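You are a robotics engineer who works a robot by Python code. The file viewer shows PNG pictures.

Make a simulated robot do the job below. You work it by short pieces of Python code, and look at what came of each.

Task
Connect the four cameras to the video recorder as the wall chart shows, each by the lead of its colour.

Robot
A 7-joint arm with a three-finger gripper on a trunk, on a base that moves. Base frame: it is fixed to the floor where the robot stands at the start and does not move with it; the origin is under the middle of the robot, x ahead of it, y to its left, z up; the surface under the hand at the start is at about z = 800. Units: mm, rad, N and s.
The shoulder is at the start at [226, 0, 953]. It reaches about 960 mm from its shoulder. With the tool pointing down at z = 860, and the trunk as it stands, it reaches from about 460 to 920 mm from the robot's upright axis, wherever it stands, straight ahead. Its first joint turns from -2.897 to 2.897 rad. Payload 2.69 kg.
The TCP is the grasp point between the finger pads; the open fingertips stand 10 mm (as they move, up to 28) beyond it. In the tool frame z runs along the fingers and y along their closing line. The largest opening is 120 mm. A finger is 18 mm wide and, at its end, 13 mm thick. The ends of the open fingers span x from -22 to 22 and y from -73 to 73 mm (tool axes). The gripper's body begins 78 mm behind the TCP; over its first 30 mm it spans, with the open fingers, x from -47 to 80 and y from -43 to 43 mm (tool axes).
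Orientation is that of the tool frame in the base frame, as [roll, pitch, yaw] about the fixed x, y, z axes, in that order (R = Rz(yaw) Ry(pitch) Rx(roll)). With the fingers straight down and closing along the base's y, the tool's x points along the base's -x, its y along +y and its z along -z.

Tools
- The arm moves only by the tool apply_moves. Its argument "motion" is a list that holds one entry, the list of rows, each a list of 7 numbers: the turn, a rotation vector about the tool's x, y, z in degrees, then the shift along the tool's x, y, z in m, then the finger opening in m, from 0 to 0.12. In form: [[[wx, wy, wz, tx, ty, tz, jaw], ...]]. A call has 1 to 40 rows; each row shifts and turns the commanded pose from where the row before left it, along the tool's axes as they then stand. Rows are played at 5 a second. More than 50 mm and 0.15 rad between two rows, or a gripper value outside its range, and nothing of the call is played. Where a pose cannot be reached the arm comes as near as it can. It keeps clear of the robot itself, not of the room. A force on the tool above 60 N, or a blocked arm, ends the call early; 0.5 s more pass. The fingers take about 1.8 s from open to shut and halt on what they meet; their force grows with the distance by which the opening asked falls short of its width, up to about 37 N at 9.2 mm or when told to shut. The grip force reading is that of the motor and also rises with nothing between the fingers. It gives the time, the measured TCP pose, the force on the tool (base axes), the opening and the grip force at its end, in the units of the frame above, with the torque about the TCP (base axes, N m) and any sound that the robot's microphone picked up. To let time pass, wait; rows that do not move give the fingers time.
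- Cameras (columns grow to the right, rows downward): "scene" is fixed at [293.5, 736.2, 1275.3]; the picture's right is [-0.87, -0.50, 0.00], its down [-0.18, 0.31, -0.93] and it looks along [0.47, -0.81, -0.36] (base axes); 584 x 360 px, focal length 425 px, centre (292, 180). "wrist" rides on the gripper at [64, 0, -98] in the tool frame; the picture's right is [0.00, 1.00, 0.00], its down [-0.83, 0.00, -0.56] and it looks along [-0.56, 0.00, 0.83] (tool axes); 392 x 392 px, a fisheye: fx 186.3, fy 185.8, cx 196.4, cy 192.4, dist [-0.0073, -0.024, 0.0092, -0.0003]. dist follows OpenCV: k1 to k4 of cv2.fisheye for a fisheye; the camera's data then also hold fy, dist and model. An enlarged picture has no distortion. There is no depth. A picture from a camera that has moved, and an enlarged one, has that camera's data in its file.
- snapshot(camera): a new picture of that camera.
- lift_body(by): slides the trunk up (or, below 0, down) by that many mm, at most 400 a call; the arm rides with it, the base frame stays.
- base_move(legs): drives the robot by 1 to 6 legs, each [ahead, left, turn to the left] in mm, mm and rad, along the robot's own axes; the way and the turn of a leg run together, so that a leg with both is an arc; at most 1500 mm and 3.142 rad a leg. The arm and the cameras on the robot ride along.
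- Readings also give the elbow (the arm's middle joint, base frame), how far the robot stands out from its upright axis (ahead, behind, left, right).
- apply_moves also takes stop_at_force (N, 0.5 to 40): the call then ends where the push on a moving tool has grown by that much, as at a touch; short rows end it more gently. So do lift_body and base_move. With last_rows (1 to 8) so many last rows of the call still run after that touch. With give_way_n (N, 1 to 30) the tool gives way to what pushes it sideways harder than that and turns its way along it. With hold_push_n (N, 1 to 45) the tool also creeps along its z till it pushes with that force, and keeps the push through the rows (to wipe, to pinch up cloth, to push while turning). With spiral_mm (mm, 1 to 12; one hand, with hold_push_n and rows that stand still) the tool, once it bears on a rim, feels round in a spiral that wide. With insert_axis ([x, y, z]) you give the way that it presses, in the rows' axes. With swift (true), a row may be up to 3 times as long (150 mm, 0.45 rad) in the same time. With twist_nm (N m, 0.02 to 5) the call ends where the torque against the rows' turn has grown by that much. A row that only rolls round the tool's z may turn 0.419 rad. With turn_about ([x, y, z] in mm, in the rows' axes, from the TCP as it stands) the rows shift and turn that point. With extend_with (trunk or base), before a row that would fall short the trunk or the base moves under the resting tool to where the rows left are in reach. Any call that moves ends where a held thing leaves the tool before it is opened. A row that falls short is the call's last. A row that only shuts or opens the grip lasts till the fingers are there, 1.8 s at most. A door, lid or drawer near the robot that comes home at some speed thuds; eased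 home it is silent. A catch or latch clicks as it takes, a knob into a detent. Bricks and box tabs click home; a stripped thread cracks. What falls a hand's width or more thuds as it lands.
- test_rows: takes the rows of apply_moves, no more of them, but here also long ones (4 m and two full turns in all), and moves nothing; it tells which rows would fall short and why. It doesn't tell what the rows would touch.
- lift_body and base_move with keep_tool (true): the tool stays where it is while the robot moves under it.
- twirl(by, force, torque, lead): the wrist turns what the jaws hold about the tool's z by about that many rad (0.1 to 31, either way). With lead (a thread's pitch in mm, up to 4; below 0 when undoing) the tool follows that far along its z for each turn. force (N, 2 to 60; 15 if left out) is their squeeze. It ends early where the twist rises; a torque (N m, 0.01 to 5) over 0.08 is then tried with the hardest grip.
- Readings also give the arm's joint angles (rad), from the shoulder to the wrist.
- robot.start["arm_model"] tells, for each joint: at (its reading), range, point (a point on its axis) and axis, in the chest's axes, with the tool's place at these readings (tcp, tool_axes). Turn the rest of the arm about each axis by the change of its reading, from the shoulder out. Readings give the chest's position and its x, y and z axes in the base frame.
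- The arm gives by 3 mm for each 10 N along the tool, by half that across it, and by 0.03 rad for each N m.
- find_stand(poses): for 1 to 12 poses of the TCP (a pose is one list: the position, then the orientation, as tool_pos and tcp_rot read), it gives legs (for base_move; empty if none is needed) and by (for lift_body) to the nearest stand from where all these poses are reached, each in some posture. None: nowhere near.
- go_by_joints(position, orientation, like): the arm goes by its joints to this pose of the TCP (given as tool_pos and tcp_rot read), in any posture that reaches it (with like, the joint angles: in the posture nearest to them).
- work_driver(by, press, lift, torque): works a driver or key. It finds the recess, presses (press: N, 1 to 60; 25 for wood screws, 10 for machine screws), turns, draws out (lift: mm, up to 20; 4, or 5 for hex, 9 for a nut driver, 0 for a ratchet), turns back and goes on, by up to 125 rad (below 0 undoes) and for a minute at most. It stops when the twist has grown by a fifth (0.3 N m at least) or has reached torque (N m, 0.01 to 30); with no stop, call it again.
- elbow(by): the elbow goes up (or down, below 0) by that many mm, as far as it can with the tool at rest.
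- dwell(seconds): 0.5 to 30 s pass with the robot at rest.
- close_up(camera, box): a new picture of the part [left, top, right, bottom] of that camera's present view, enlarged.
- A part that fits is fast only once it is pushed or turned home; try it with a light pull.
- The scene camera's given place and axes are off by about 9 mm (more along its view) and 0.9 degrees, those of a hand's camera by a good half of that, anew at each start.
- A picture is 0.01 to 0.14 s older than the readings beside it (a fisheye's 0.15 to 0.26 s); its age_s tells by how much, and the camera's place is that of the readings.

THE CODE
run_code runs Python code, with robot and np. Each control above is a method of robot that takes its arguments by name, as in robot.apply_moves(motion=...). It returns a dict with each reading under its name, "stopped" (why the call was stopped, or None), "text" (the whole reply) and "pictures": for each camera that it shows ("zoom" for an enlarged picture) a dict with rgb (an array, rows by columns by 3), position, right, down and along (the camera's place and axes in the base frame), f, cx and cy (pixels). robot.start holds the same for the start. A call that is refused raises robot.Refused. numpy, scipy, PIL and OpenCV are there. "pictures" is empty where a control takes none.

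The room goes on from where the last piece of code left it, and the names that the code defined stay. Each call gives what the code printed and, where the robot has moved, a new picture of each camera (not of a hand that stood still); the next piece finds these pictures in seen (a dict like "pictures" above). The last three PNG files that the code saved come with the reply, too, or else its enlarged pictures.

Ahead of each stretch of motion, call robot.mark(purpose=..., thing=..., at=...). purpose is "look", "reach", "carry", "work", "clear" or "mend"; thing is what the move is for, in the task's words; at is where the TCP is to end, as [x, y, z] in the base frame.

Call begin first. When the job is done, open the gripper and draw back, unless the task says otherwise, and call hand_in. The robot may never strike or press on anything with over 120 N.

Request:
begin()

```text
The code runs in /workdir/runs/start0.
time_s: 0.0
tool_pos: [488.4, -190.4, 1070.6]
tcp_rot: [-3.141, -0.001, -3.141]
wrist_force: [-0.8, 0.5, -0.3]
wrist_torque: [0.02, -0.02, 0.05]
gripper_width: 120.2
finger_force: 0.1
joint angles: [-0.494, 2.023, 0.852, 1.89, 0.845, 2.011, 1.405]
elbow: [515.0, 125.4, 1131.5]
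trunk travel left (down, up): [-530.0, 83.0]
robot x, y, heading: [-2.1, 1.4, -0.004]
stands out: [585.0, 306.0, 306.0, 306.0]
chest position: [126.3, 0.4, 952.5]
chest axes: [[1.0, 0.0, 0.0], [0.0, 1.0, 0.0], [0.0, 0.0, 1.0]]
at 0 s; pictures: scene, wrist
```

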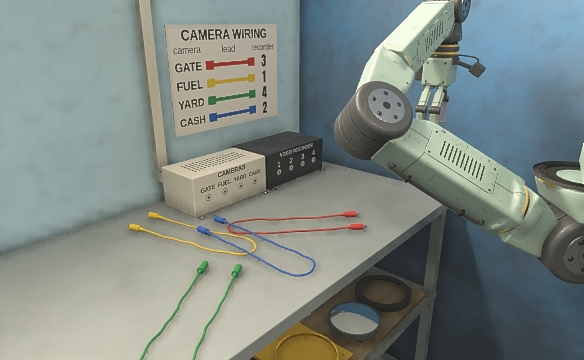

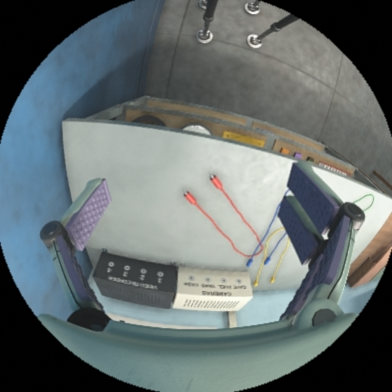

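```python
import pprint
print({k:v for k,v in robot.start.items() if k not in ('pictures','text')})
for c,p in robot.start['pictures'].items():
    print(c,{k:v for k,v in p.items() if k!='rgb'})
r=robot.close_up(camera='scene',box=[150,10,310,140])
r=robot.close_up(camera='scene',box=[155,125,335,230])
r=robot.close_up(camera='scene',box=[110,190,380,310])
```

```text
{'stopped': None, 'time_s': 0.0, 'tool_pos': [488.4, -190.4, 1070.6], 'tcp_rot': [-3.141, -0.001, -3.141], 'wrist_force': [-0.8, 0.5, -0.3], 'wrist_torque': [0.02, -0.02, 0.05], 'gripper_width': 120.2, 'finger_force': 0.1, 'joint angles': [-0.494, 2.023, 0.852, 1.89, 0.845, 2.011, 1.405], 'elbow': [515.0, 125.4, 1131.5], 'trunk travel left (down, up)': [-530.0, 83.0], 'robot x, y, heading': [-2.1, 1.4, -0.004], 'stands out': [585.0, 306.0, 306.0, 306.0], 'chest position': [126.3, 0.4, 952.5], 'chest axes': [[1.0, 0.0, 0.0], [0.0, 1.0, 0.0], [0.0, 0.0, 1.0]], 'arm_model': {'at': [-0.49358, 2.02214, 0.85224, 1.89002, 0.84561, 2.00992, 1.40429], 'range': [[-2.86234, 2.86234], [-1.15192, 2.16421], [-2.56563, 2.56563], [0.03491, 2.56563], [-2.86234, 2.86234], [-2.00713, 2.00713], [-3.00197, 3.00197]], 'point': [[100.0, 0.0, 100.0], [100.0, 0.0, 0.0], [185.6, 46.0, 47.1], [389.0, 125.3, 177.9], [399.3, 27.9, 248.1], [362.5, -190.6, 352.3], [362.5, -190.6, 282.3]], 'axis': [[0.0, 0.0, -1.0], [0.4737, -0.8807, 0.0], [0.7925, 0.4263, 0.4362], [0.601, -0.4242, -0.6774], [-0.1503, -0.8924, 0.4255], [0.9861, -0.1662, -0.0002], [-0.0003, -0.0003, -1.0]], 'slides': [False, False, False, False, False, False, False], 'tcp': [362.5, -190.6, 116.9], 'tool_axes': [[-1.0, 0.0005, 0.0003], [0.0005, 1.0, -0.0003], [-0.0003, -0.0003, -1.0]]}}
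scene {'position': array([ 293.5,  736.2, 1275.3]), 'right': array([-0.8664, -0.4994,  0.    ]), 'down': array([-0.1782,  0.3091, -0.9342]), 'along': array([ 0.4666, -0.8093, -0.3568]), 'f': 424.6, 'cx': 292.0, 'cy': 180.0, 'age_s': 0.098}
wrist {'position': array([ 423.8, -191.7, 1169.7]), 'right': array([-0.0051,  1.    , -0.0021]), 'down': array([0.8316, 0.0054, 0.5554]), 'along': array([ 0.5554,  0.0011, -0.8316]), 'f': 186.3, 'cx': 196.4, 'cy': 192.4, 'fy': 185.8, 'dist': array([-0.0073, -0.024 ,  0.0092, -0.0003]), 'model': 'fisheye', 'age_s': 0.203}
at 0 s; pictures: 002_zoom.png, 003_zoom.png, 004_zoom.png
```

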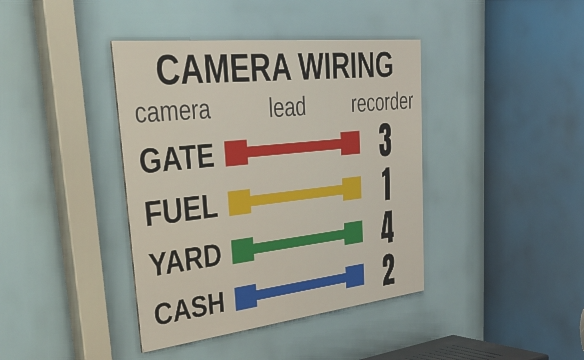

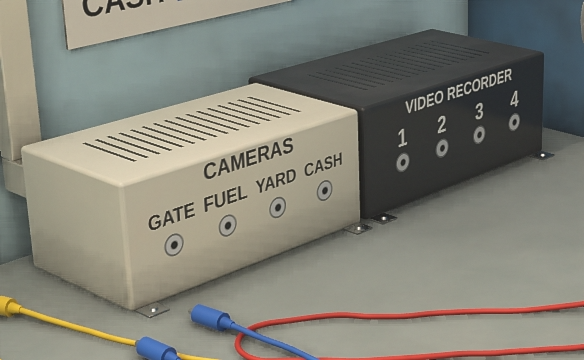

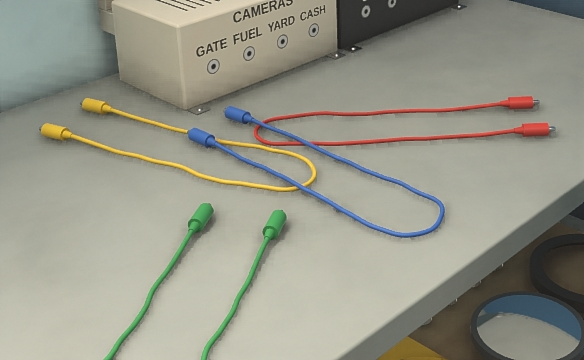

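```python
import cv2
from PIL import Image
def save(rgb,name,scale=1):
    im=Image.fromarray(np.asarray(rgb).astype(np.uint8))
    if scale!=1: im=im.resize((int(im.width*scale),int(im.height*scale)),Image.LANCZOS)
    im.save(name)
def zoom(cam,box):
    r=robot.close_up(camera=cam,box=box)
    return r['pictures']['zoom']
Z={}
Z['red']=zoom('scene',[320,200,380,237])
Z['green']=zoom('scene',[185,250,255,293])
Z['wr']=zoom('wrist',[80,160,310,330])
for k in Z: print(k,{a:b for a,b in Z[k].items() if a!='rgb'},Z[k]['rgb'].shape)
```

```text
red {'position': array([ 293.5,  736.2, 1275.3]), 'right': array([-0.8664, -0.4994,  0.    ]), 'down': array([-0.1782,  0.3091, -0.9342]), 'along': array([ 0.4666, -0.8093, -0.3568]), 'f': 4131.1, 'cx': -272.3, 'cy': -194.6, 'age_s': 0.098} (360, 584, 3)
green {'position': array([ 293.5,  736.2, 1275.3]), 'right': array([-0.8664, -0.4994,  0.    ]), 'down': array([-0.1782,  0.3091, -0.9342]), 'along': array([ 0.4666, -0.8093, -0.3568]), 'f': 3542.3, 'cx': 892.7, 'cy': -583.4, 'age_s': 0.098} (360, 584, 3)
wr {'position': array([ 423.8, -191.7, 1169.7]), 'right': array([-0.0051,  1.    , -0.0021]), 'down': array([0.8316, 0.0054, 0.5554]), 'along': array([ 0.5554,  0.0011, -0.8316]), 'f': 203.0, 'cx': 199.5, 'cy': 98.4, 'age_s': 0.203} (392, 392, 3)
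at 0 s; pictures: 005_zoom.png, 006_zoom.png, 007_zoom.png
```

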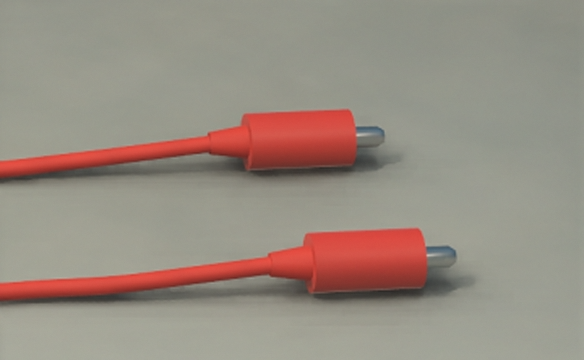

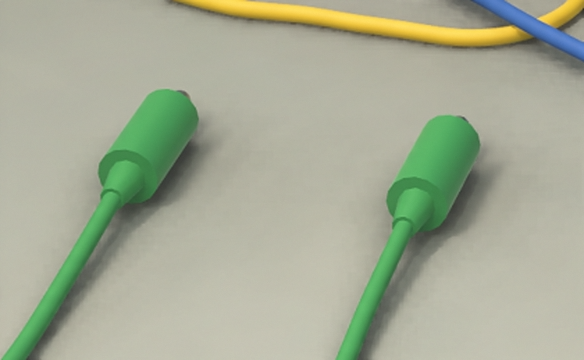

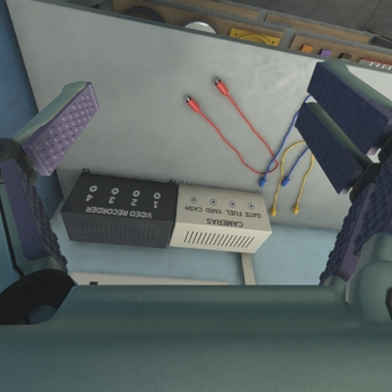

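```python
Z['s_cam']=zoom('scene',[190,165,270,214])
Z['s_rec']=zoom('scene',[262,140,332,183])
Z['w_box']=zoom('wrist',[90,240,180,330])
Z['w_box2']=zoom('wrist',[170,240,260,330])
save(Z['s_cam']['rgb'],'a.png',2);save(Z['s_rec']['rgb'],'b.png',2);save(np.hstack([Z['w_box']['rgb'],Z['w_box2']['rgb']]),'c.png',2)
for k in ['s_cam','s_rec','w_box','w_box2']: print(k,{a:b for a,b in Z[k].items() if a!='rgb'},Z[k]['rgb'].shape)
```

```text
s_cam {'position': array([ 293.5,  736.2, 1275.3]), 'right': array([-0.8664, -0.4994,  0.    ]), 'down': array([-0.1782,  0.3091, -0.9342]), 'along': array([ 0.4666, -0.8093, -0.3568]), 'f': 3099.5, 'cx': 744.6, 'cy': 110.7, 'age_s': 0.098} (360, 584, 3)
s_rec {'position': array([ 293.5,  736.2, 1275.3]), 'right': array([-0.8664, -0.4994,  0.    ]), 'down': array([-0.1782,  0.3091, -0.9342]), 'along': array([ 0.4666, -0.8093, -0.3568]), 'f': 3542.3, 'cx': 250.3, 'cy': 334.3, 'age_s': 0.098} (360, 584, 3)
w_box {'position': array([ 423.8, -191.7, 1169.7]), 'right': array([-0.0051,  1.    , -0.0021]), 'down': array([0.8316, 0.0054, 0.5554]), 'along': array([ 0.5554,  0.0011, -0.8316]), 'f': 458.8, 'cx': 414.1, 'cy': -120.7, 'age_s': 0.203} (392, 392, 3)
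w_box2 {'position': array([ 423.8, -191.7, 1169.7]), 'right': array([-0.0051,  1.    , -0.0021]), 'down': array([0.8316, 0.0054, 0.5554]), 'along': array([ 0.5554,  0.0011, -0.8316]), 'f': 542.1, 'cx': 121.3, 'cy': -142.6, 'age_s': 0.203} (392, 392, 3)
at 0 s; pictures: a.png, b.png, c.png
```

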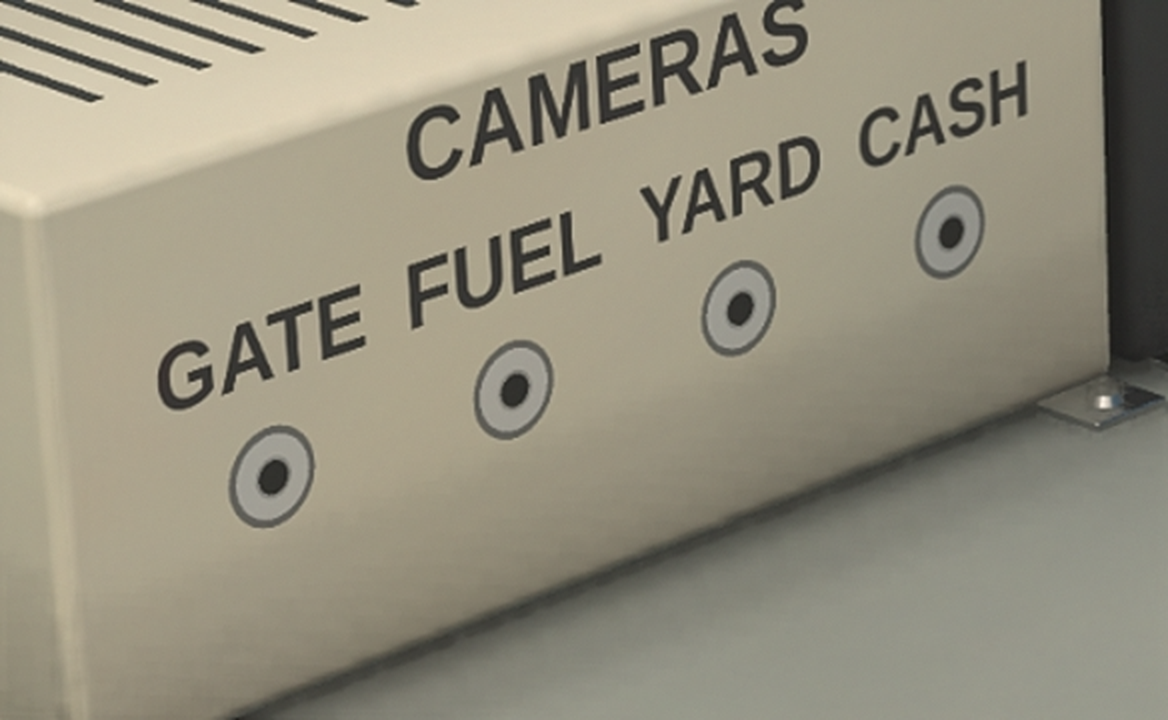

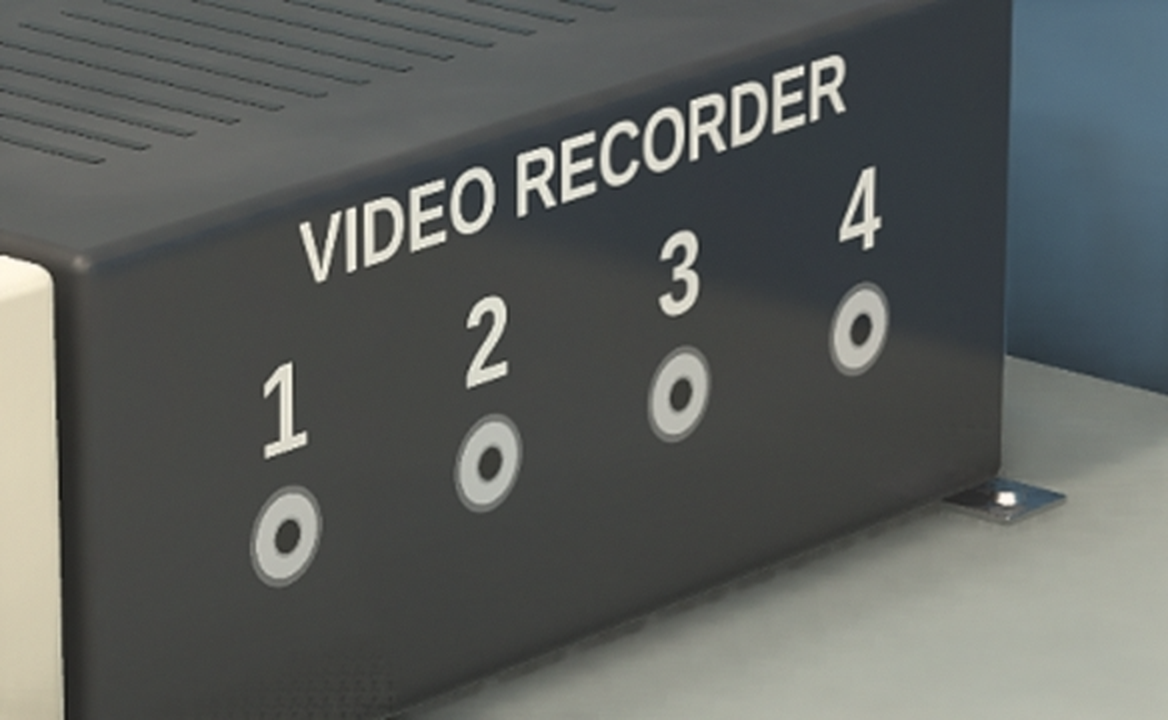

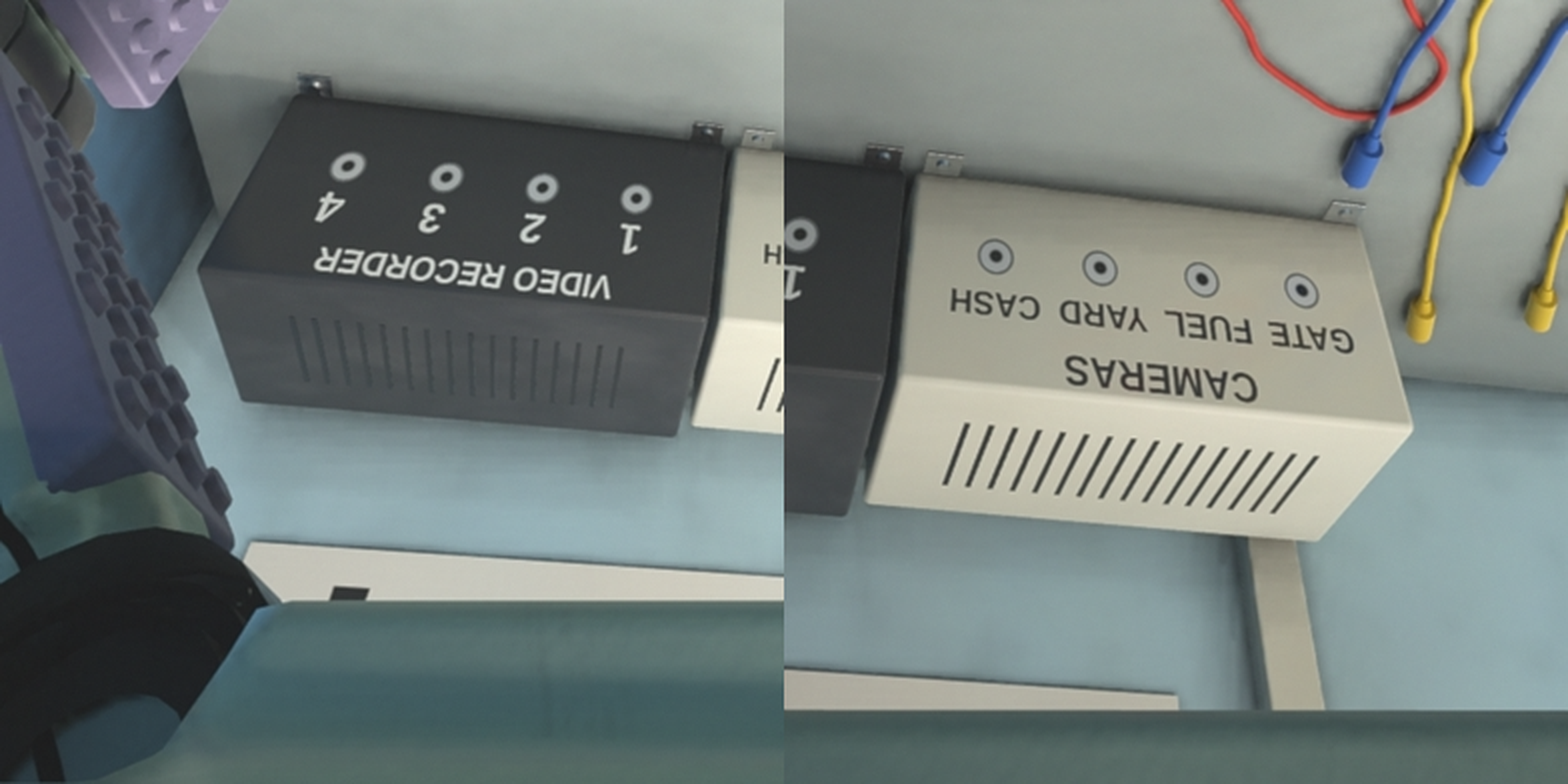

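```python
from scipy.spatial.transform import Rotation as Rot
from scipy.optimize import least_squares
np.set_printoptions(precision=2,suppress=True,linewidth=160)
def ray(p,u,v):
    if p.get('model')=='fisheye':
        K=np.array([[p['f'],0,p['cx']],[0,p['fy'],p['cy']],[0,0,1.]])
        x,y=cv2.fisheye.undistortPoints(np.array([[[u,v]]],float),K,np.array(p['dist'],float))[0,0]
    else:
        x=(u-p['cx'])/p['f'];y=(v-p['cy'])/p.get('fy',p['f'])
    d=np.array(p['along'])+x*np.array(p['right'])+y*np.array(p['down'])
    return np.array(p['position'],float),d/np.linalg.norm(d)
def proj(p,X):
    d=np.asarray(X,float)-p['position']
    c=np.array([d@p['right'],d@p['down'],d@p['along']])
    if p.get('model')=='fisheye':
        r=np.hypot(c[0],c[1]);th=np.arctan2(r,c[2]);k=p['dist']
        td=th*(1+k[0]*th**2+k[1]*th**4+k[2]*th**6+k[3]*th**8)
        return np.array([p['cx']+p['f']*td*c[0]/r,p['cy']+p['fy']*td*c[1]/r])
    return np.array([p['cx']+p['f']*c[0]/c[2],p['cy']+p['f']*c[1]/c[2]])
def tri(rays):
    A=np.zeros((3,3));b=np.zeros(3)
    for o,d in rays:
        M=np.eye(3)-np.outer(d,d);A+=M;b+=M@o
    X=np.linalg.solve(A,b)
    return X,[float(np.linalg.norm(np.cross(X-o,d))) for o,d in rays]
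def onz(p,u,v,z):
    o,d=ray(p,u,v);return o+d*(z-o[2])/d[2]
S={'GATE':(('s_cam',272,476),('w_box2',1301-784,290)),
'FUEL':(('s_cam',514,390),('w_box2',1202-784,279)),
'YARD':(('s_cam',739,308),('w_box2',1100-784,268)),
'CASH':(('s_cam',950,232),('w_box2',995.5-784,256)),
'1':(('s_rec',286,536),('w_box',636,198)),
'2':(('s_rec',488.5,463),('w_box',542,187.5)),
'3':(('s_rec',679,394),('w_box',446,177)),
'4':(('s_rec',859,329),('w_box',348,166)),
'scr_cam':(('s_cam',1104,397),('w_box2',944-784,162)),
'scr_rec':(('s_rec',1005,496),('w_box',315,85)),
'topL':(('s_cam',35,210),('w_box2',1410-784,428)),
'topR':(('s_rec',80,263),('w_box',704,318)),
}
for k,v in S.items():
    print(k,*tri([ray(Z[n],u/2,w/2) for n,u,w in v]))
Z['w_red']=zoom('wrist',[170,160,235,225])
Z['w_bl']=zoom('wrist',[235,235,300,300])
save(np.hstack([Z['w_red']['rgb'],Z['w_bl']['rgb']]),'a.png',2)
Z['s_bl']=zoom('scene',[185,205,245,242])
Z['s_ye']=zoom('scene',[120,202,180,239])
save(np.vstack([Z['s_bl']['rgb'],Z['s_ye']['rgb']]),'b.png',2)
save(robot.start['pictures']['wrist']['rgb'],'c.png',3)
```

```text
GATE [998.87 -41.08 846.04] [11.557042892552321, 11.557042892552454]
FUEL [987.38 -95.46 846.08] [12.033711674810325, 12.033711674810656]
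YARD [ 976.39 -150.18  846.12] [12.393445899507391, 12.393445899507109]
CASH [ 965.39 -205.03  845.86] [12.6654422795254, 12.665442279525633]
1 [ 945.34 -304.79  845.54] [13.269007086079457, 13.26900708607991]
2 [ 934.3  -359.57  845.4 ] [13.615101425768108, 13.615101425768357]
3 [ 923.32 -414.24  845.35] [13.989522156282455, 13.98952215628209]
4 [ 912.25 -468.78  845.24] [14.310983683019176, 14.310983683019213]
scr_cam [ 949.98 -234.37  802.34] [12.244268525491687, 12.244268525491798]
scr_rec [ 897.41 -504.95  800.88] [14.377772644053717, 14.377772644053545]
topL [1008.65    1.    909.21] [11.387007873125814, 11.387007873126068]
topR [ 956.05 -257.    909.22] [12.540509216722546, 12.540509216722297]
at 0 s; pictures: a.png, b.png, c.png
```

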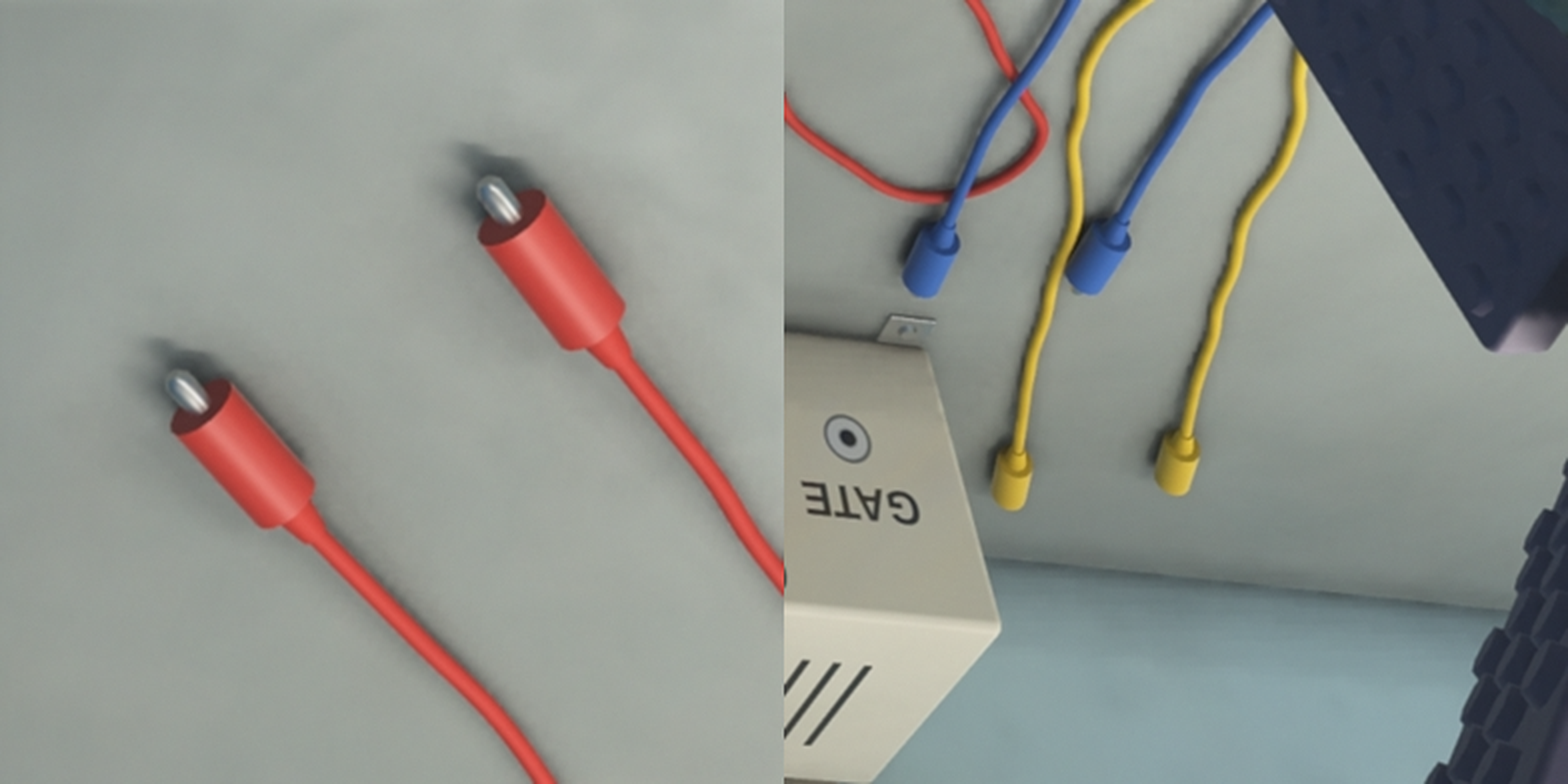

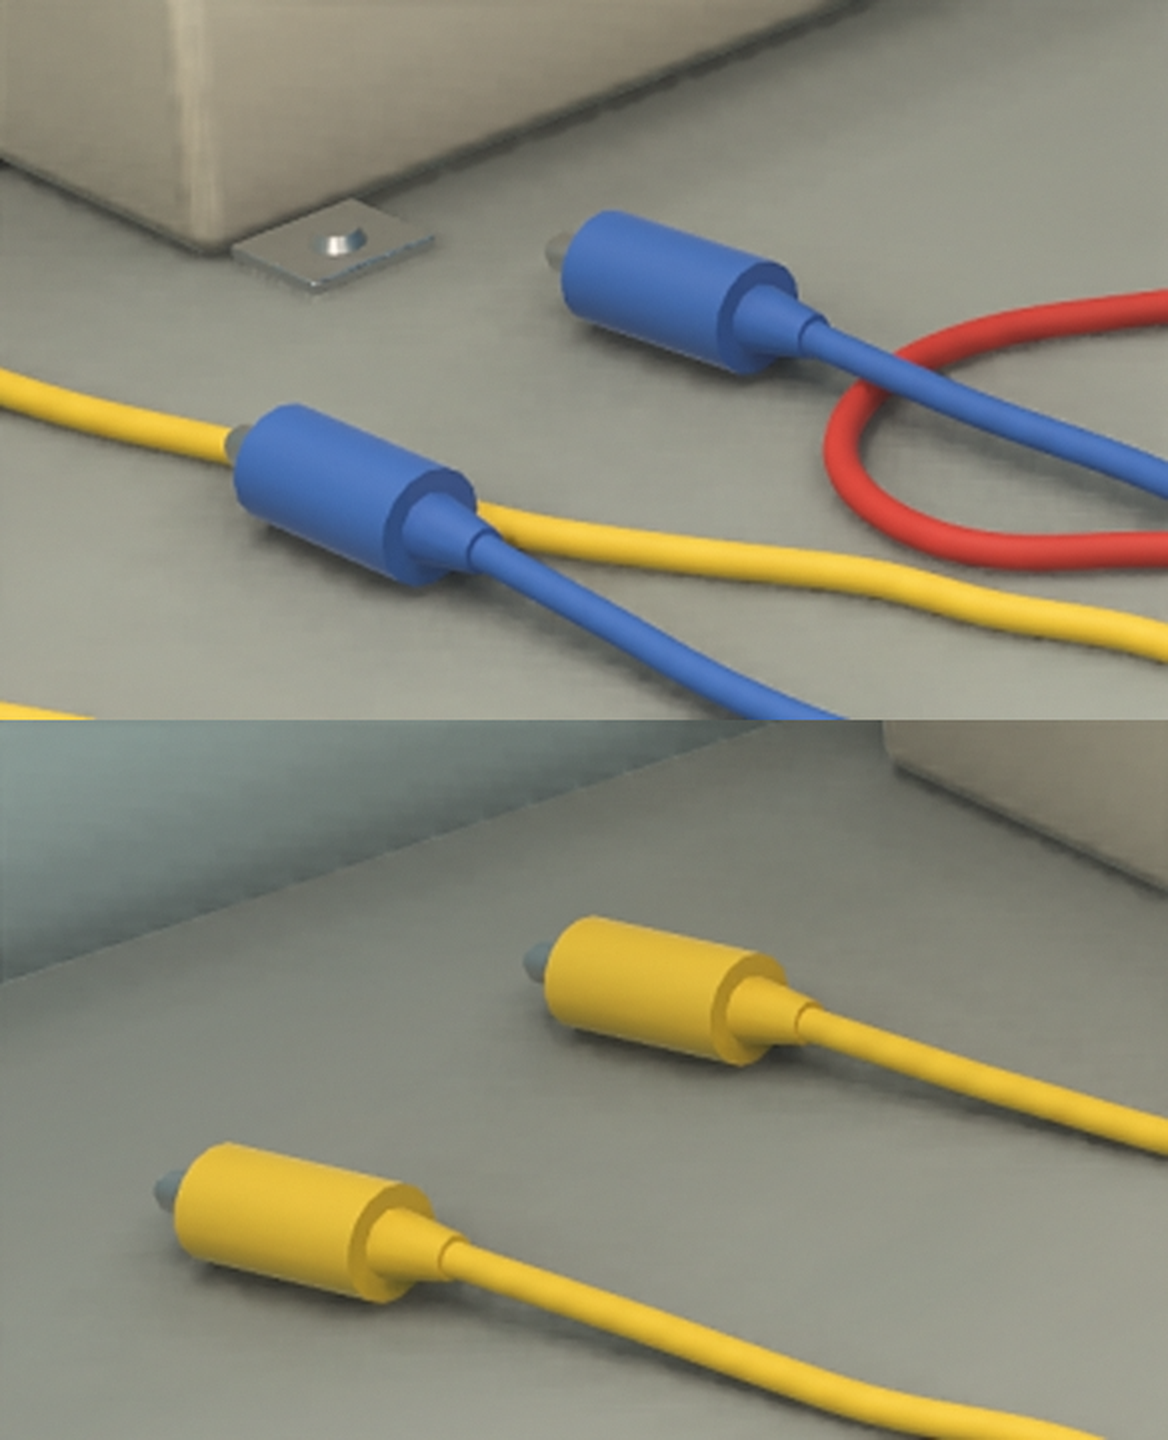

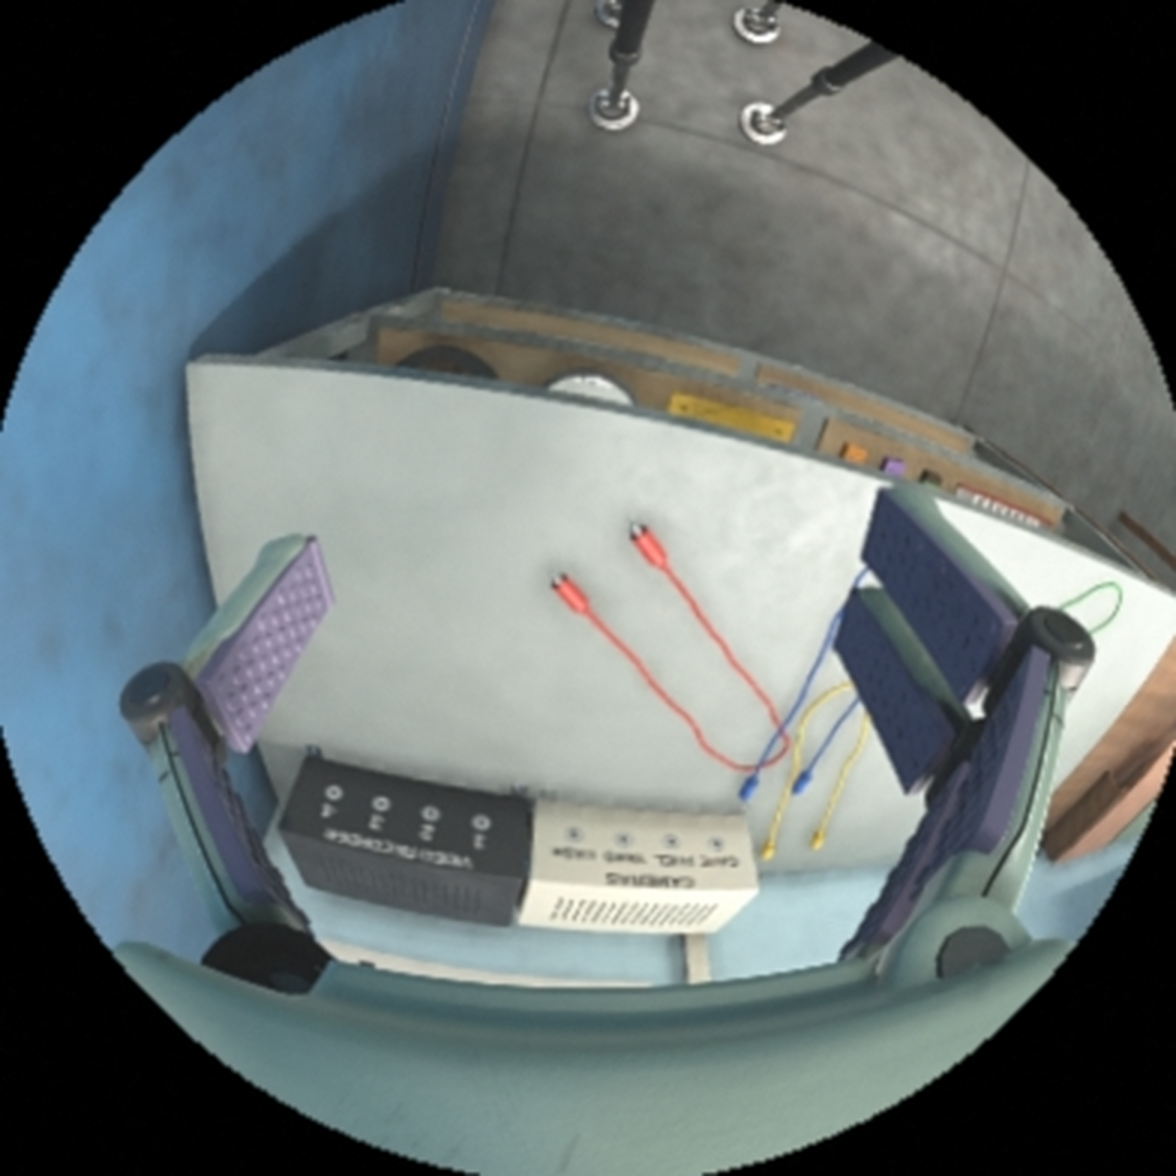

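```python
OBS=[]  # (cam kind, picture, name, u, v, sigma_rad)
def addobs(kind,p,name,u,v,s=1.0): OBS.append((kind,{k:v_ for k,v_ in p.items() if k!='rgb'},name,u,v,s))
for k,v in S.items():
    for n,u,w in v: addobs(n[0],Z[n],k,u/2,w/2,1 if not k.startswith(('top','scr')) else 2)
for name,a,b in [('r1t',('red',385,135),('w_red',176/2,378/2)),('r1e',('red',210,144),('w_red',315/2,536/2)),
 ('r2t',('red',457,256),('w_red',488/2,185/2)),('r2e',('red',270,265),('w_red',622/2,362/2)),
 ('b1e',('s_bl',815/2,336/2),('w_bl',(949-784)/2,224/2)),('b2e',('s_bl',485/2,550/2),('w_bl',(1121-784)/2,222/2)),
 ('y1e',('s_ye',810/2,302/2),('w_bl',(1019-784)/2,453/2)),('y2e',('s_ye',455/2,537/2),('w_bl',(1187-784)/2,437/2)),
 ('scr0',('s_bl',342/2,238/2),('w_bl',(907-784)/2,329/2))]:
    addobs('s',Z[a[0]],name,a[1],a[2],2);addobs('w',Z[b[0]],name,b[1],b[2],2)
def corr(p,c):
    R=np.array([p['right'],p['down'],p['along']],float).T
    U,_,Vt=np.linalg.svd(R);R=U@Vt
    q=dict(p);q['position']=np.array(p['position'])+R@c[:3]
    R2=R@Rot.from_rotvec(c[3:6]).as_matrix()
    q['right'],q['down'],q['along']=R2.T
    return q
SOCK=['GATE','FUEL','YARD','CASH','1','2','3','4']
def BA0():
    names=sorted({o[2] for o in OBS})
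    X0=np.array([tri([ray(o[1],o[3],o[4]) for o in OBS if o[2]==n])[0] for n in names])
    def f(x):
        cs,cw=x[:6],x[6:12];zt=x[12];P=dict(zip(names,x[13:].reshape(-1,3)))
        r=[cs[:3]/[7,7,12],cs[3:]/0.013,cw[:3]/4,cw[3:]/0.007,[(zt-800)/3]]
        for k,p,n,u,v,s in OBS:
            q=corr(p,cs if k=='s' else cw)
            r.append((proj(q,P[n])-[u,v])/s)
        zs=np.array([P[n][2] for n in SOCK]);r.append((zs-zs.mean())/0.1)
        r.append([(P[n][2]-zt-8.5)/0.7 for n in names if n[0] in 'rby' and n[1] in '12'])
        return np.concatenate(r)
    s=least_squares(f,np.r_[np.zeros(12),800,X0.ravel()],x_scale='jac')
    return s.x[:6],s.x[6:12],s.x[12],dict(zip(names,s.x[13:].reshape(-1,3))),s
cs,cw,zt,P,s=BA0()
print(cs[:3],np.degrees(cs[3:]),cw[:3],np.degrees(cw[3:]),zt,s.cost)
for k in P: print(k,P[k])
sc=corr(robot.start['pictures']['scene'],cs);wr=corr(robot.start['pictures']['wrist'],cw)
print('edge',[onz(wr,u/3,v/3,zt) for u,v in [(189,364),(500,388),(800,452),(1100,553),(780,873),(900,868)]])
print('edge s',[onz(sc,u,v,zt) for u,v in [(443,204),(230,359),(0,265),(160,203)]])
g=corr(Z['green'],cs)
print('green',[onz(g,u,v,zt+8.5) for u,v in [(110,199),(183,96),(402,226),(461,122)]])
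print('green loop',onz(wr,1115/3,585/3,zt+2))
g=corr(Z['red'],cs)
print('red',[onz(g,u,v,zt+8.5) for u,v in [(457,256),(423,258),(311,263),(270,265)]])
g=corr(Z['s_bl'],cs);print('blue tip',[onz(g,u/2,v/2,zt+8.5) for u,v in [(549,246),(228,440)]])
g=corr(Z['s_ye'],cs);print('ye tip',[onz(g,u/2,v/2,zt+8.5) for u,v in [(528,959-720),(158,1188-720)]])
print('loops',[onz(sc,u,v,zt+2) for u,v in [(313,268),(229,228),(255,247)]])
```

```text
[-5.11  1.82 -2.76] [ 0.83 -0.43 -0.07] [-1.25 -2.29  1.26] [ 0.21  0.01 -0.11] 801.5548935881899 3.4605402718986196
1 [ 958.7  -308.04  847.52]
2 [ 948.02 -363.81  847.52]
3 [ 937.46 -419.64  847.52]
4 [ 926.81 -475.4   847.52]
CASH [ 978.12 -206.68  847.52]
FUEL [999.23 -95.37 847.52]
GATE [1010.3   -40.19  847.52]
YARD [ 988.8  -151.07  847.52]
b1e [924.77  -6.   810.23]
b2e [922.6   60.68 809.9 ]
r1e [ 695.28 -192.48  809.89]
r1t [ 656.53 -220.14  810.24]
r2e [ 652.26 -133.1   810.04]
r2t [ 613.47 -161.2   810.15]
scr0 [1005.79   -6.81  804.65]
scr_cam [ 961.85 -236.12  805.  ]
scr_rec [ 910.26 -510.41  804.34]
topL [1020.47    2.98  910.44]
topR [ 970.78 -259.89  910.96]
y1e [1087.85   55.83  810.05]
y2e [1074.26  127.19  810.02]
edge [array([ 467.27, -506.65,  801.55]), array([ 513.48, -253.04,  801.55]), array([554.4 , -40.3 , 801.55]), array([627.82, 371.3 , 801.55]), array([1214.23,  107.35,  801.55]), array([1282.33,  364.81,  801.55])]
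edge s [array([ 485.98, -418.35,  801.55]), array([634.88, 350.46, 801.55]), array([1219.09,  382.36,  801.55]), array([1178.92,  -23.45,  801.55])]
green [array([826.51, 207.58, 810.05]), array([842.83, 162.81, 810.05]), array([759.26, 181.7 , 810.05]), array([775.17, 137.58, 810.05])]
green loop [669.28 436.82 803.55]
red [array([ 613.55, -161.49,  810.05]), array([ 620.54, -156.11,  810.05]), array([ 643.81, -139.3 ,  810.05]), array([ 652.26, -133.08,  810.05])]
blue tip [array([972.55, -10.23, 810.05]), array([969.9 ,  54.26, 810.05])]
ye tip [array([1135.4 ,   60.82,  810.05]), array([1121.76,  132.86,  810.05])]
loops [array([644.13,  64.32, 803.55]), array([908.86,   6.1 , 803.55]), array([798.3 ,  52.18, 803.55])]
at 0 s; pictures: none, as the robot has not moved
```

```python
robot.mark(purpose='reach',thing='blue lead',at=[655,-213,1070])
r=robot.base_move(legs=[[204,86,-0.19]])
print(r['text'])
LAST=r
for c,p in r['pictures'].items():
    print(c,{k:v for k,v in p.items() if k!='rgb'})
```

```text
time_s: 1.9
tool_pos: [656.7, -213.5, 1069.9]
tcp_rot: [-3.141, -0.003, 2.953]
wrist_force: [0.3, 0.2, 0.8]
wrist_torque: [0.01, -0.02, 0.0]
gripper_width: 120.2
finger_force: 0.1
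joint angles: [-0.494, 2.023, 0.852, 1.89, 0.845, 2.011, 1.405]
elbow: [739.8, 91.8, 1133.9]
trunk travel left (down, up): [-530.0, 83.0]
robot x, y, heading: [210.9, 66.2, -0.19]
stands out: [586.0, 306.0, 306.0, 306.0]
chest position: [336.7, 42.4, 952.7]
chest axes: [[0.9824, -0.1866, -0.0002], [0.1866, 0.9824, 0.0], [0.0002, 0.0, 1.0]]
at 2 s; pictures: scene, wrist
```

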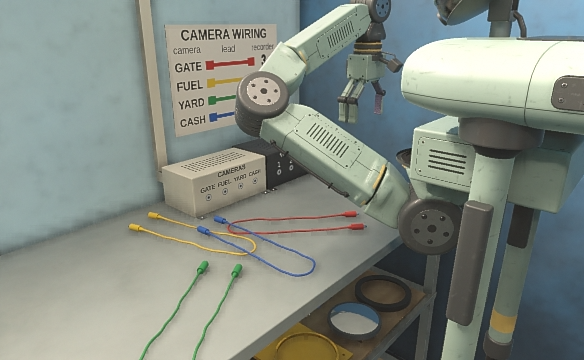

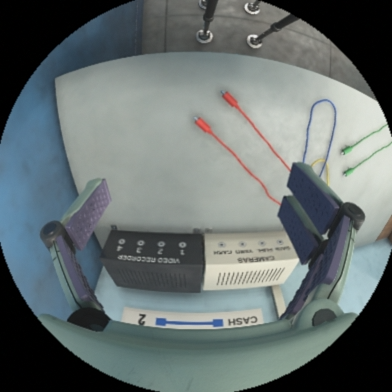

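```python
def Rof(r): return Rot.from_euler('xyz',r['tcp_rot']).as_matrix()
def mount(r,p):
    R=Rof(r);return R.T@(p['position']-np.array(r['tool_pos'])),(R.T@np.array([p['right'],p['down'],p['along']]).T).T
np.set_printoptions(precision=4)
print(mount(robot.start,robot.start['pictures']['wrist']));print(mount(LAST,seen['wrist']))
np.set_printoptions(precision=2)
rr=robot.close_up(camera='wrist',box=[105,200,205,300]);print(rr['text']);print(rr.keys())
Z['w1a']=rr['pictures']['zoom']
Z['w1b']=zoom('wrist',[200,200,300,300])
Z['w1c']=zoom('wrist',[185,80,255,150])
Z['w1d']=zoom('wrist',[320,130,380,190])
save(np.vstack([np.hstack([Z['w1a']['rgb'],Z['w1b']['rgb']]),np.hstack([Z['w1c']['rgb'],Z['w1d']['rgb']])]),'a.png',2)
Z['s1g']=zoom('scene',[310,50,430,128])
save(Z['s1g']['rgb'],'b.png',2)
```

```text
(array([ 64.6998,  -1.3204, -99.0346]), array([[ 0.0045,  1.    ,  0.0015],
       [-0.831 ,  0.0046, -0.5562],
       [-0.5562,  0.0013,  0.831 ]]))
(array([ 65.687 ,  -0.4242, -98.6031]), array([[ 0.0049,  1.    , -0.0003],
       [-0.8293,  0.0038, -0.5589],
       [-0.5589,  0.0029,  0.8292]]))
3.03 times; it has an f, cx and cy of its own
dict_keys(['stopped', 'text', '3.03 times; it has an f, cx and cy of its own', 'pictures'])
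at 2 s; pictures: a.png, b.png
```

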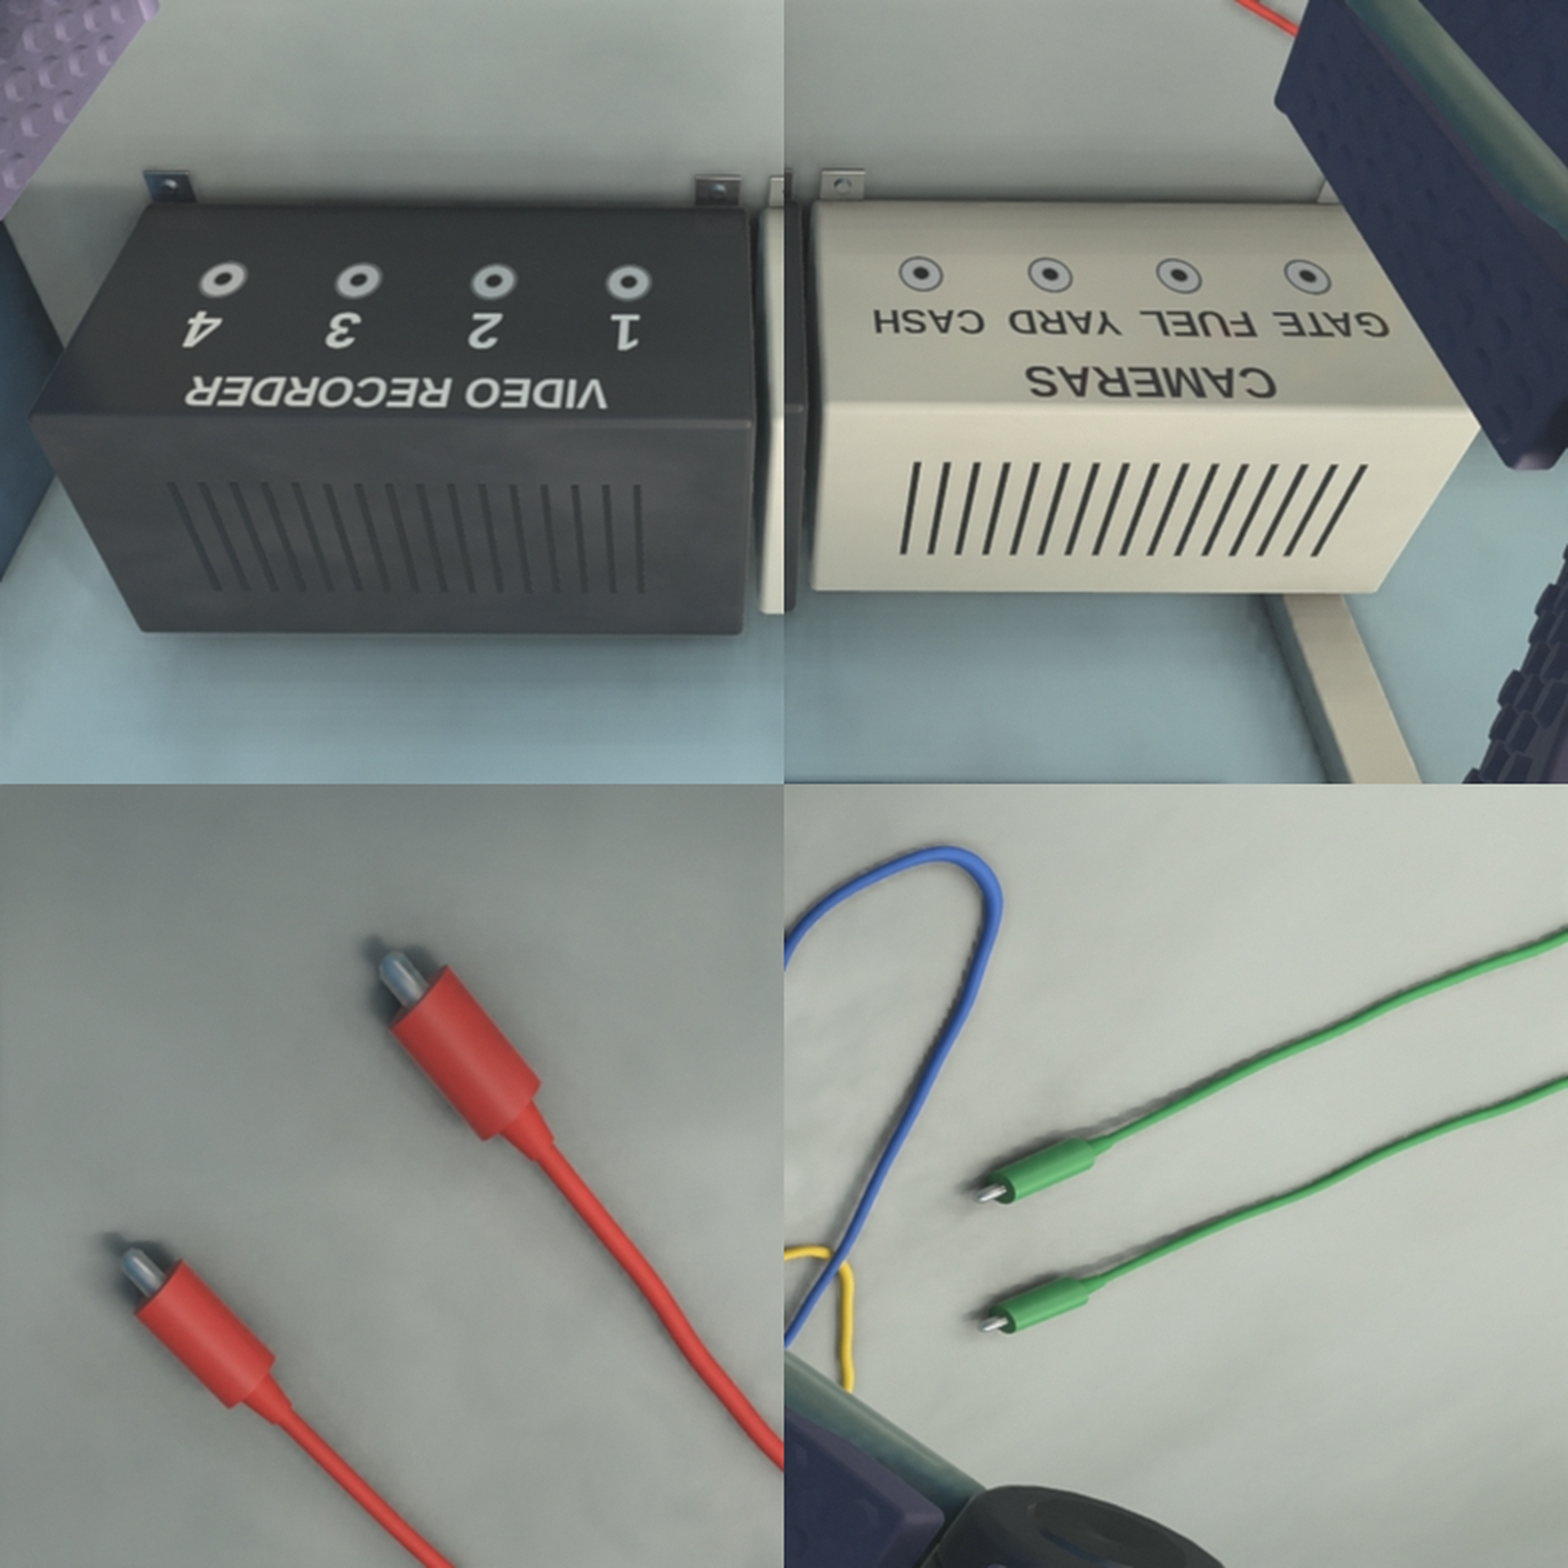

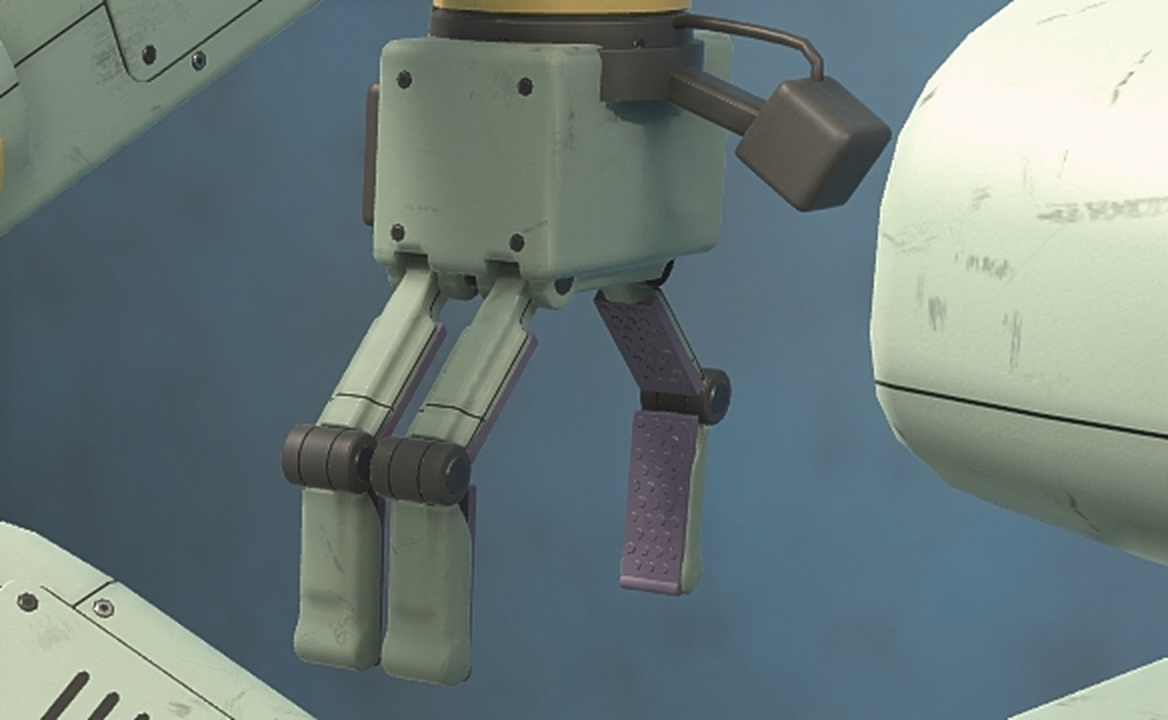

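```python
np.set_printoptions(precision=4)
for p in (robot.start['pictures']['wrist'],seen['wrist'],LAST['pictures']['wrist'],Z['w1a'],Z['w1d']): print(p['position'],p['right'],p['down'],p['along'])
np.set_printoptions(precision=2)
def ring(p,u,v,rad,dbg=None):
    # centre of the socket ring from its outer bright edge; rad ~ outer radius in px
    from scipy.ndimage import map_coordinates,gaussian_filter
    g=gaussian_filter(p['rgb'].astype(float).mean(2),max(0.6,rad/40))
    c=np.array([u,v],float)
    for it in range(3):
        pts=[]
        for a in np.linspace(0,2*np.pi,72,endpoint=False):
            t=np.arange(0.42*rad,1.3*rad,0.1);d=np.array([np.cos(a),np.sin(a)])
            I=map_coordinates(g,[c[1]+t*d[1],c[0]+t*d[0]],order=3,mode='nearest')
            k=np.argmin(np.gradient(I));pts.append(c+t[k]*d)
        pts=np.array(pts,np.float32);keep=np.ones(len(pts),bool)
        for j in range(4):
            (cx,cy),(A,B),an=cv2.fitEllipse(pts[keep]);an=np.radians(an)
            q=(pts-[cx,cy])@np.array([[np.cos(an),-np.sin(an)],[np.sin(an),np.cos(an)]])
            e=np.abs(np.hypot(q[:,0]/A*2,q[:,1]/B*2)-1);keep=e<max(0.015,2.5*np.median(e))
        c=np.array([cx,cy])
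    return c+0.5,(A,B),float(np.median(e))
OBS=[o for o in OBS if o[2] not in SOCK]
for k in SOCK:
    for n,u,w in S[k]:
        c,ab,e=ring(Z[n],u/2,w/2,22 if n[0]=='s' else 8.5);print(k,n,c-[u/2,w/2],np.array(ab),round(e,3));addobs(n[0],Z[n],k,*c,0.4)
for k,n,u,w in [('4','w1a',223,279),('3','w1a',358,280),('2','w1a',493,281),('1','w1a',628,282),('CASH','w1b',921-784,273),('YARD','w1b',1050-784,274),('FUEL','w1b',1179-784,275),('GATE','w1b',1307-784,276)]:
    c,ab,e=ring(Z[n],u/2,w/2,10);print(k,n,c-[u/2,w/2],np.array(ab),round(e,3));addobs('w',Z[n],k,*c,0.4)
for k,n,u,w in [('scr_rec','w1a',170,185),('scr_cam','w1b',842-784,185),('r1t','w1c',127,1253-784),('r1e','w1c',283,1414-784),('r2t','w1c',388,955-784),('r2e','w1c',543,1151-784),
  ('g2t','w1d',980-784,1199-784),('g2e','w1d',1110-784,1143-784),('g1t','w1d',982-784,1328-784),('g1e','w1d',1103-784,1281-784)]:
    addobs('w',Z[n],k,u/2,w/2,1.5)
addobs('s',Z['green'],'g1e',110,199,2);addobs('s',Z['green'],'g2e',402,226,2)
addobs('s',Z['green'],'g1t',184,96,4);addobs('s',Z['green'],'g2t',462,122,4)
VOFF=dict(zip(SOCK,[3,2,1,0,0,-1,-2,-3]))
def vkey(p): return tuple(np.round(p['position'],1))
def BA(sp=0.5,sr=0.0012,extra=None):
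    cnt={}
    for o in OBS: cnt[o[2]]=cnt.get(o[2],0)+1
    names=sorted(n for n in cnt if n not in SOCK and cnt[n]>1)
    views=list(dict.fromkeys(vkey(o[1]) for o in OBS if o[0]=='w'))
    X0=np.array([tri([ray(corr(o[1],cs if o[0]=='s' else cw),o[3],o[4]) for o in OBS if o[2]==n])[0] for n in names])
    nv=len(views)
    def un(x):
        P=dict(zip(names,x[19+6*nv:].reshape(-1,3)));c=x[13:16];a,pit,gap=x[16:19]
        t=np.array([-np.sin(a),np.cos(a),0])
        for k in SOCK: P[k]=c+t*(VOFF[k]*pit-(gap if k.isdigit() else 0))
        return P,dict(zip(views,x[19:19+6*nv].reshape(-1,6)))
    def f(x):
        c1,c2=x[:6],x[6:12];zt=x[12];P,V=un(x)
        r=[c1[:3]/[7,7,12],c1[3:]/0.013,c2[:3]/4,c2[3:]/0.007,[(zt-800)/3]]
        for i,k in enumerate(views): r+=[V[k][:3]/(sp*(3 if i==0 else 1)),V[k][3:]/(sr*(2 if i==0 else 1))]
        cache={}
        for k,p,n,u,v,s in OBS:
            if n not in P: continue
            kk=(vkey(p),p['f'],p['cx'],p['cy'])
            if kk not in cache: cache[kk]=corr(p,c1 if k=='s' else c2+V[vkey(p)])
            r.append((proj(cache[kk],P[n])-[u,v])/s)
        r.append([(P[n][2]-zt-8.0)/0.5 for n in names if n[0] in 'rbyg' and n[1] in '12'])
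        if extra: r.append(extra(x))
        return np.concatenate(r)
    s=least_squares(f,np.r_[cs,cw,800,978,-206,847,-0.19,56,103,np.zeros(6*nv),X0.ravel()],x_scale='jac')
    x=s.x;P,V=un(x);sd=np.sqrt(np.diag(np.linalg.inv(s.jac.T@s.jac)))
    print('cs',x[:3],np.degrees(x[3:6]),'cw',x[6:9],np.degrees(x[9:12]),'sd',sd[6:9],np.degrees(sd[9:12]))
    print('zt',round(x[12],2),'CASH',x[13:16],sd[12:16],'ang',round(x[16],4),'pitch,gap',x[17:19],'cost',round(s.cost,1),len(s.fun)-len(x))
    return x[:6],x[6:12],x[12],x[16],P,V
cs,cw,zt,ANG,P,V=BA()
for k in P: print(k,P[k])
print(V)
```

```text
Traceback (most recent call last):
  File "code8", line 3, in <module>
    for p in (robot.start['pictures']['wrist'],seen['wrist'],LAST['pictures']['wrist'],Z['w1a'],Z['w1d']): print(p['position'],p['right'],p['down'],p['along'])
                                                             ~~~~~~~~~~~~~~~~^^^^^^^^^
KeyError: 'wrist'
at 2 s; pictures: none, as the robot has not moved
```

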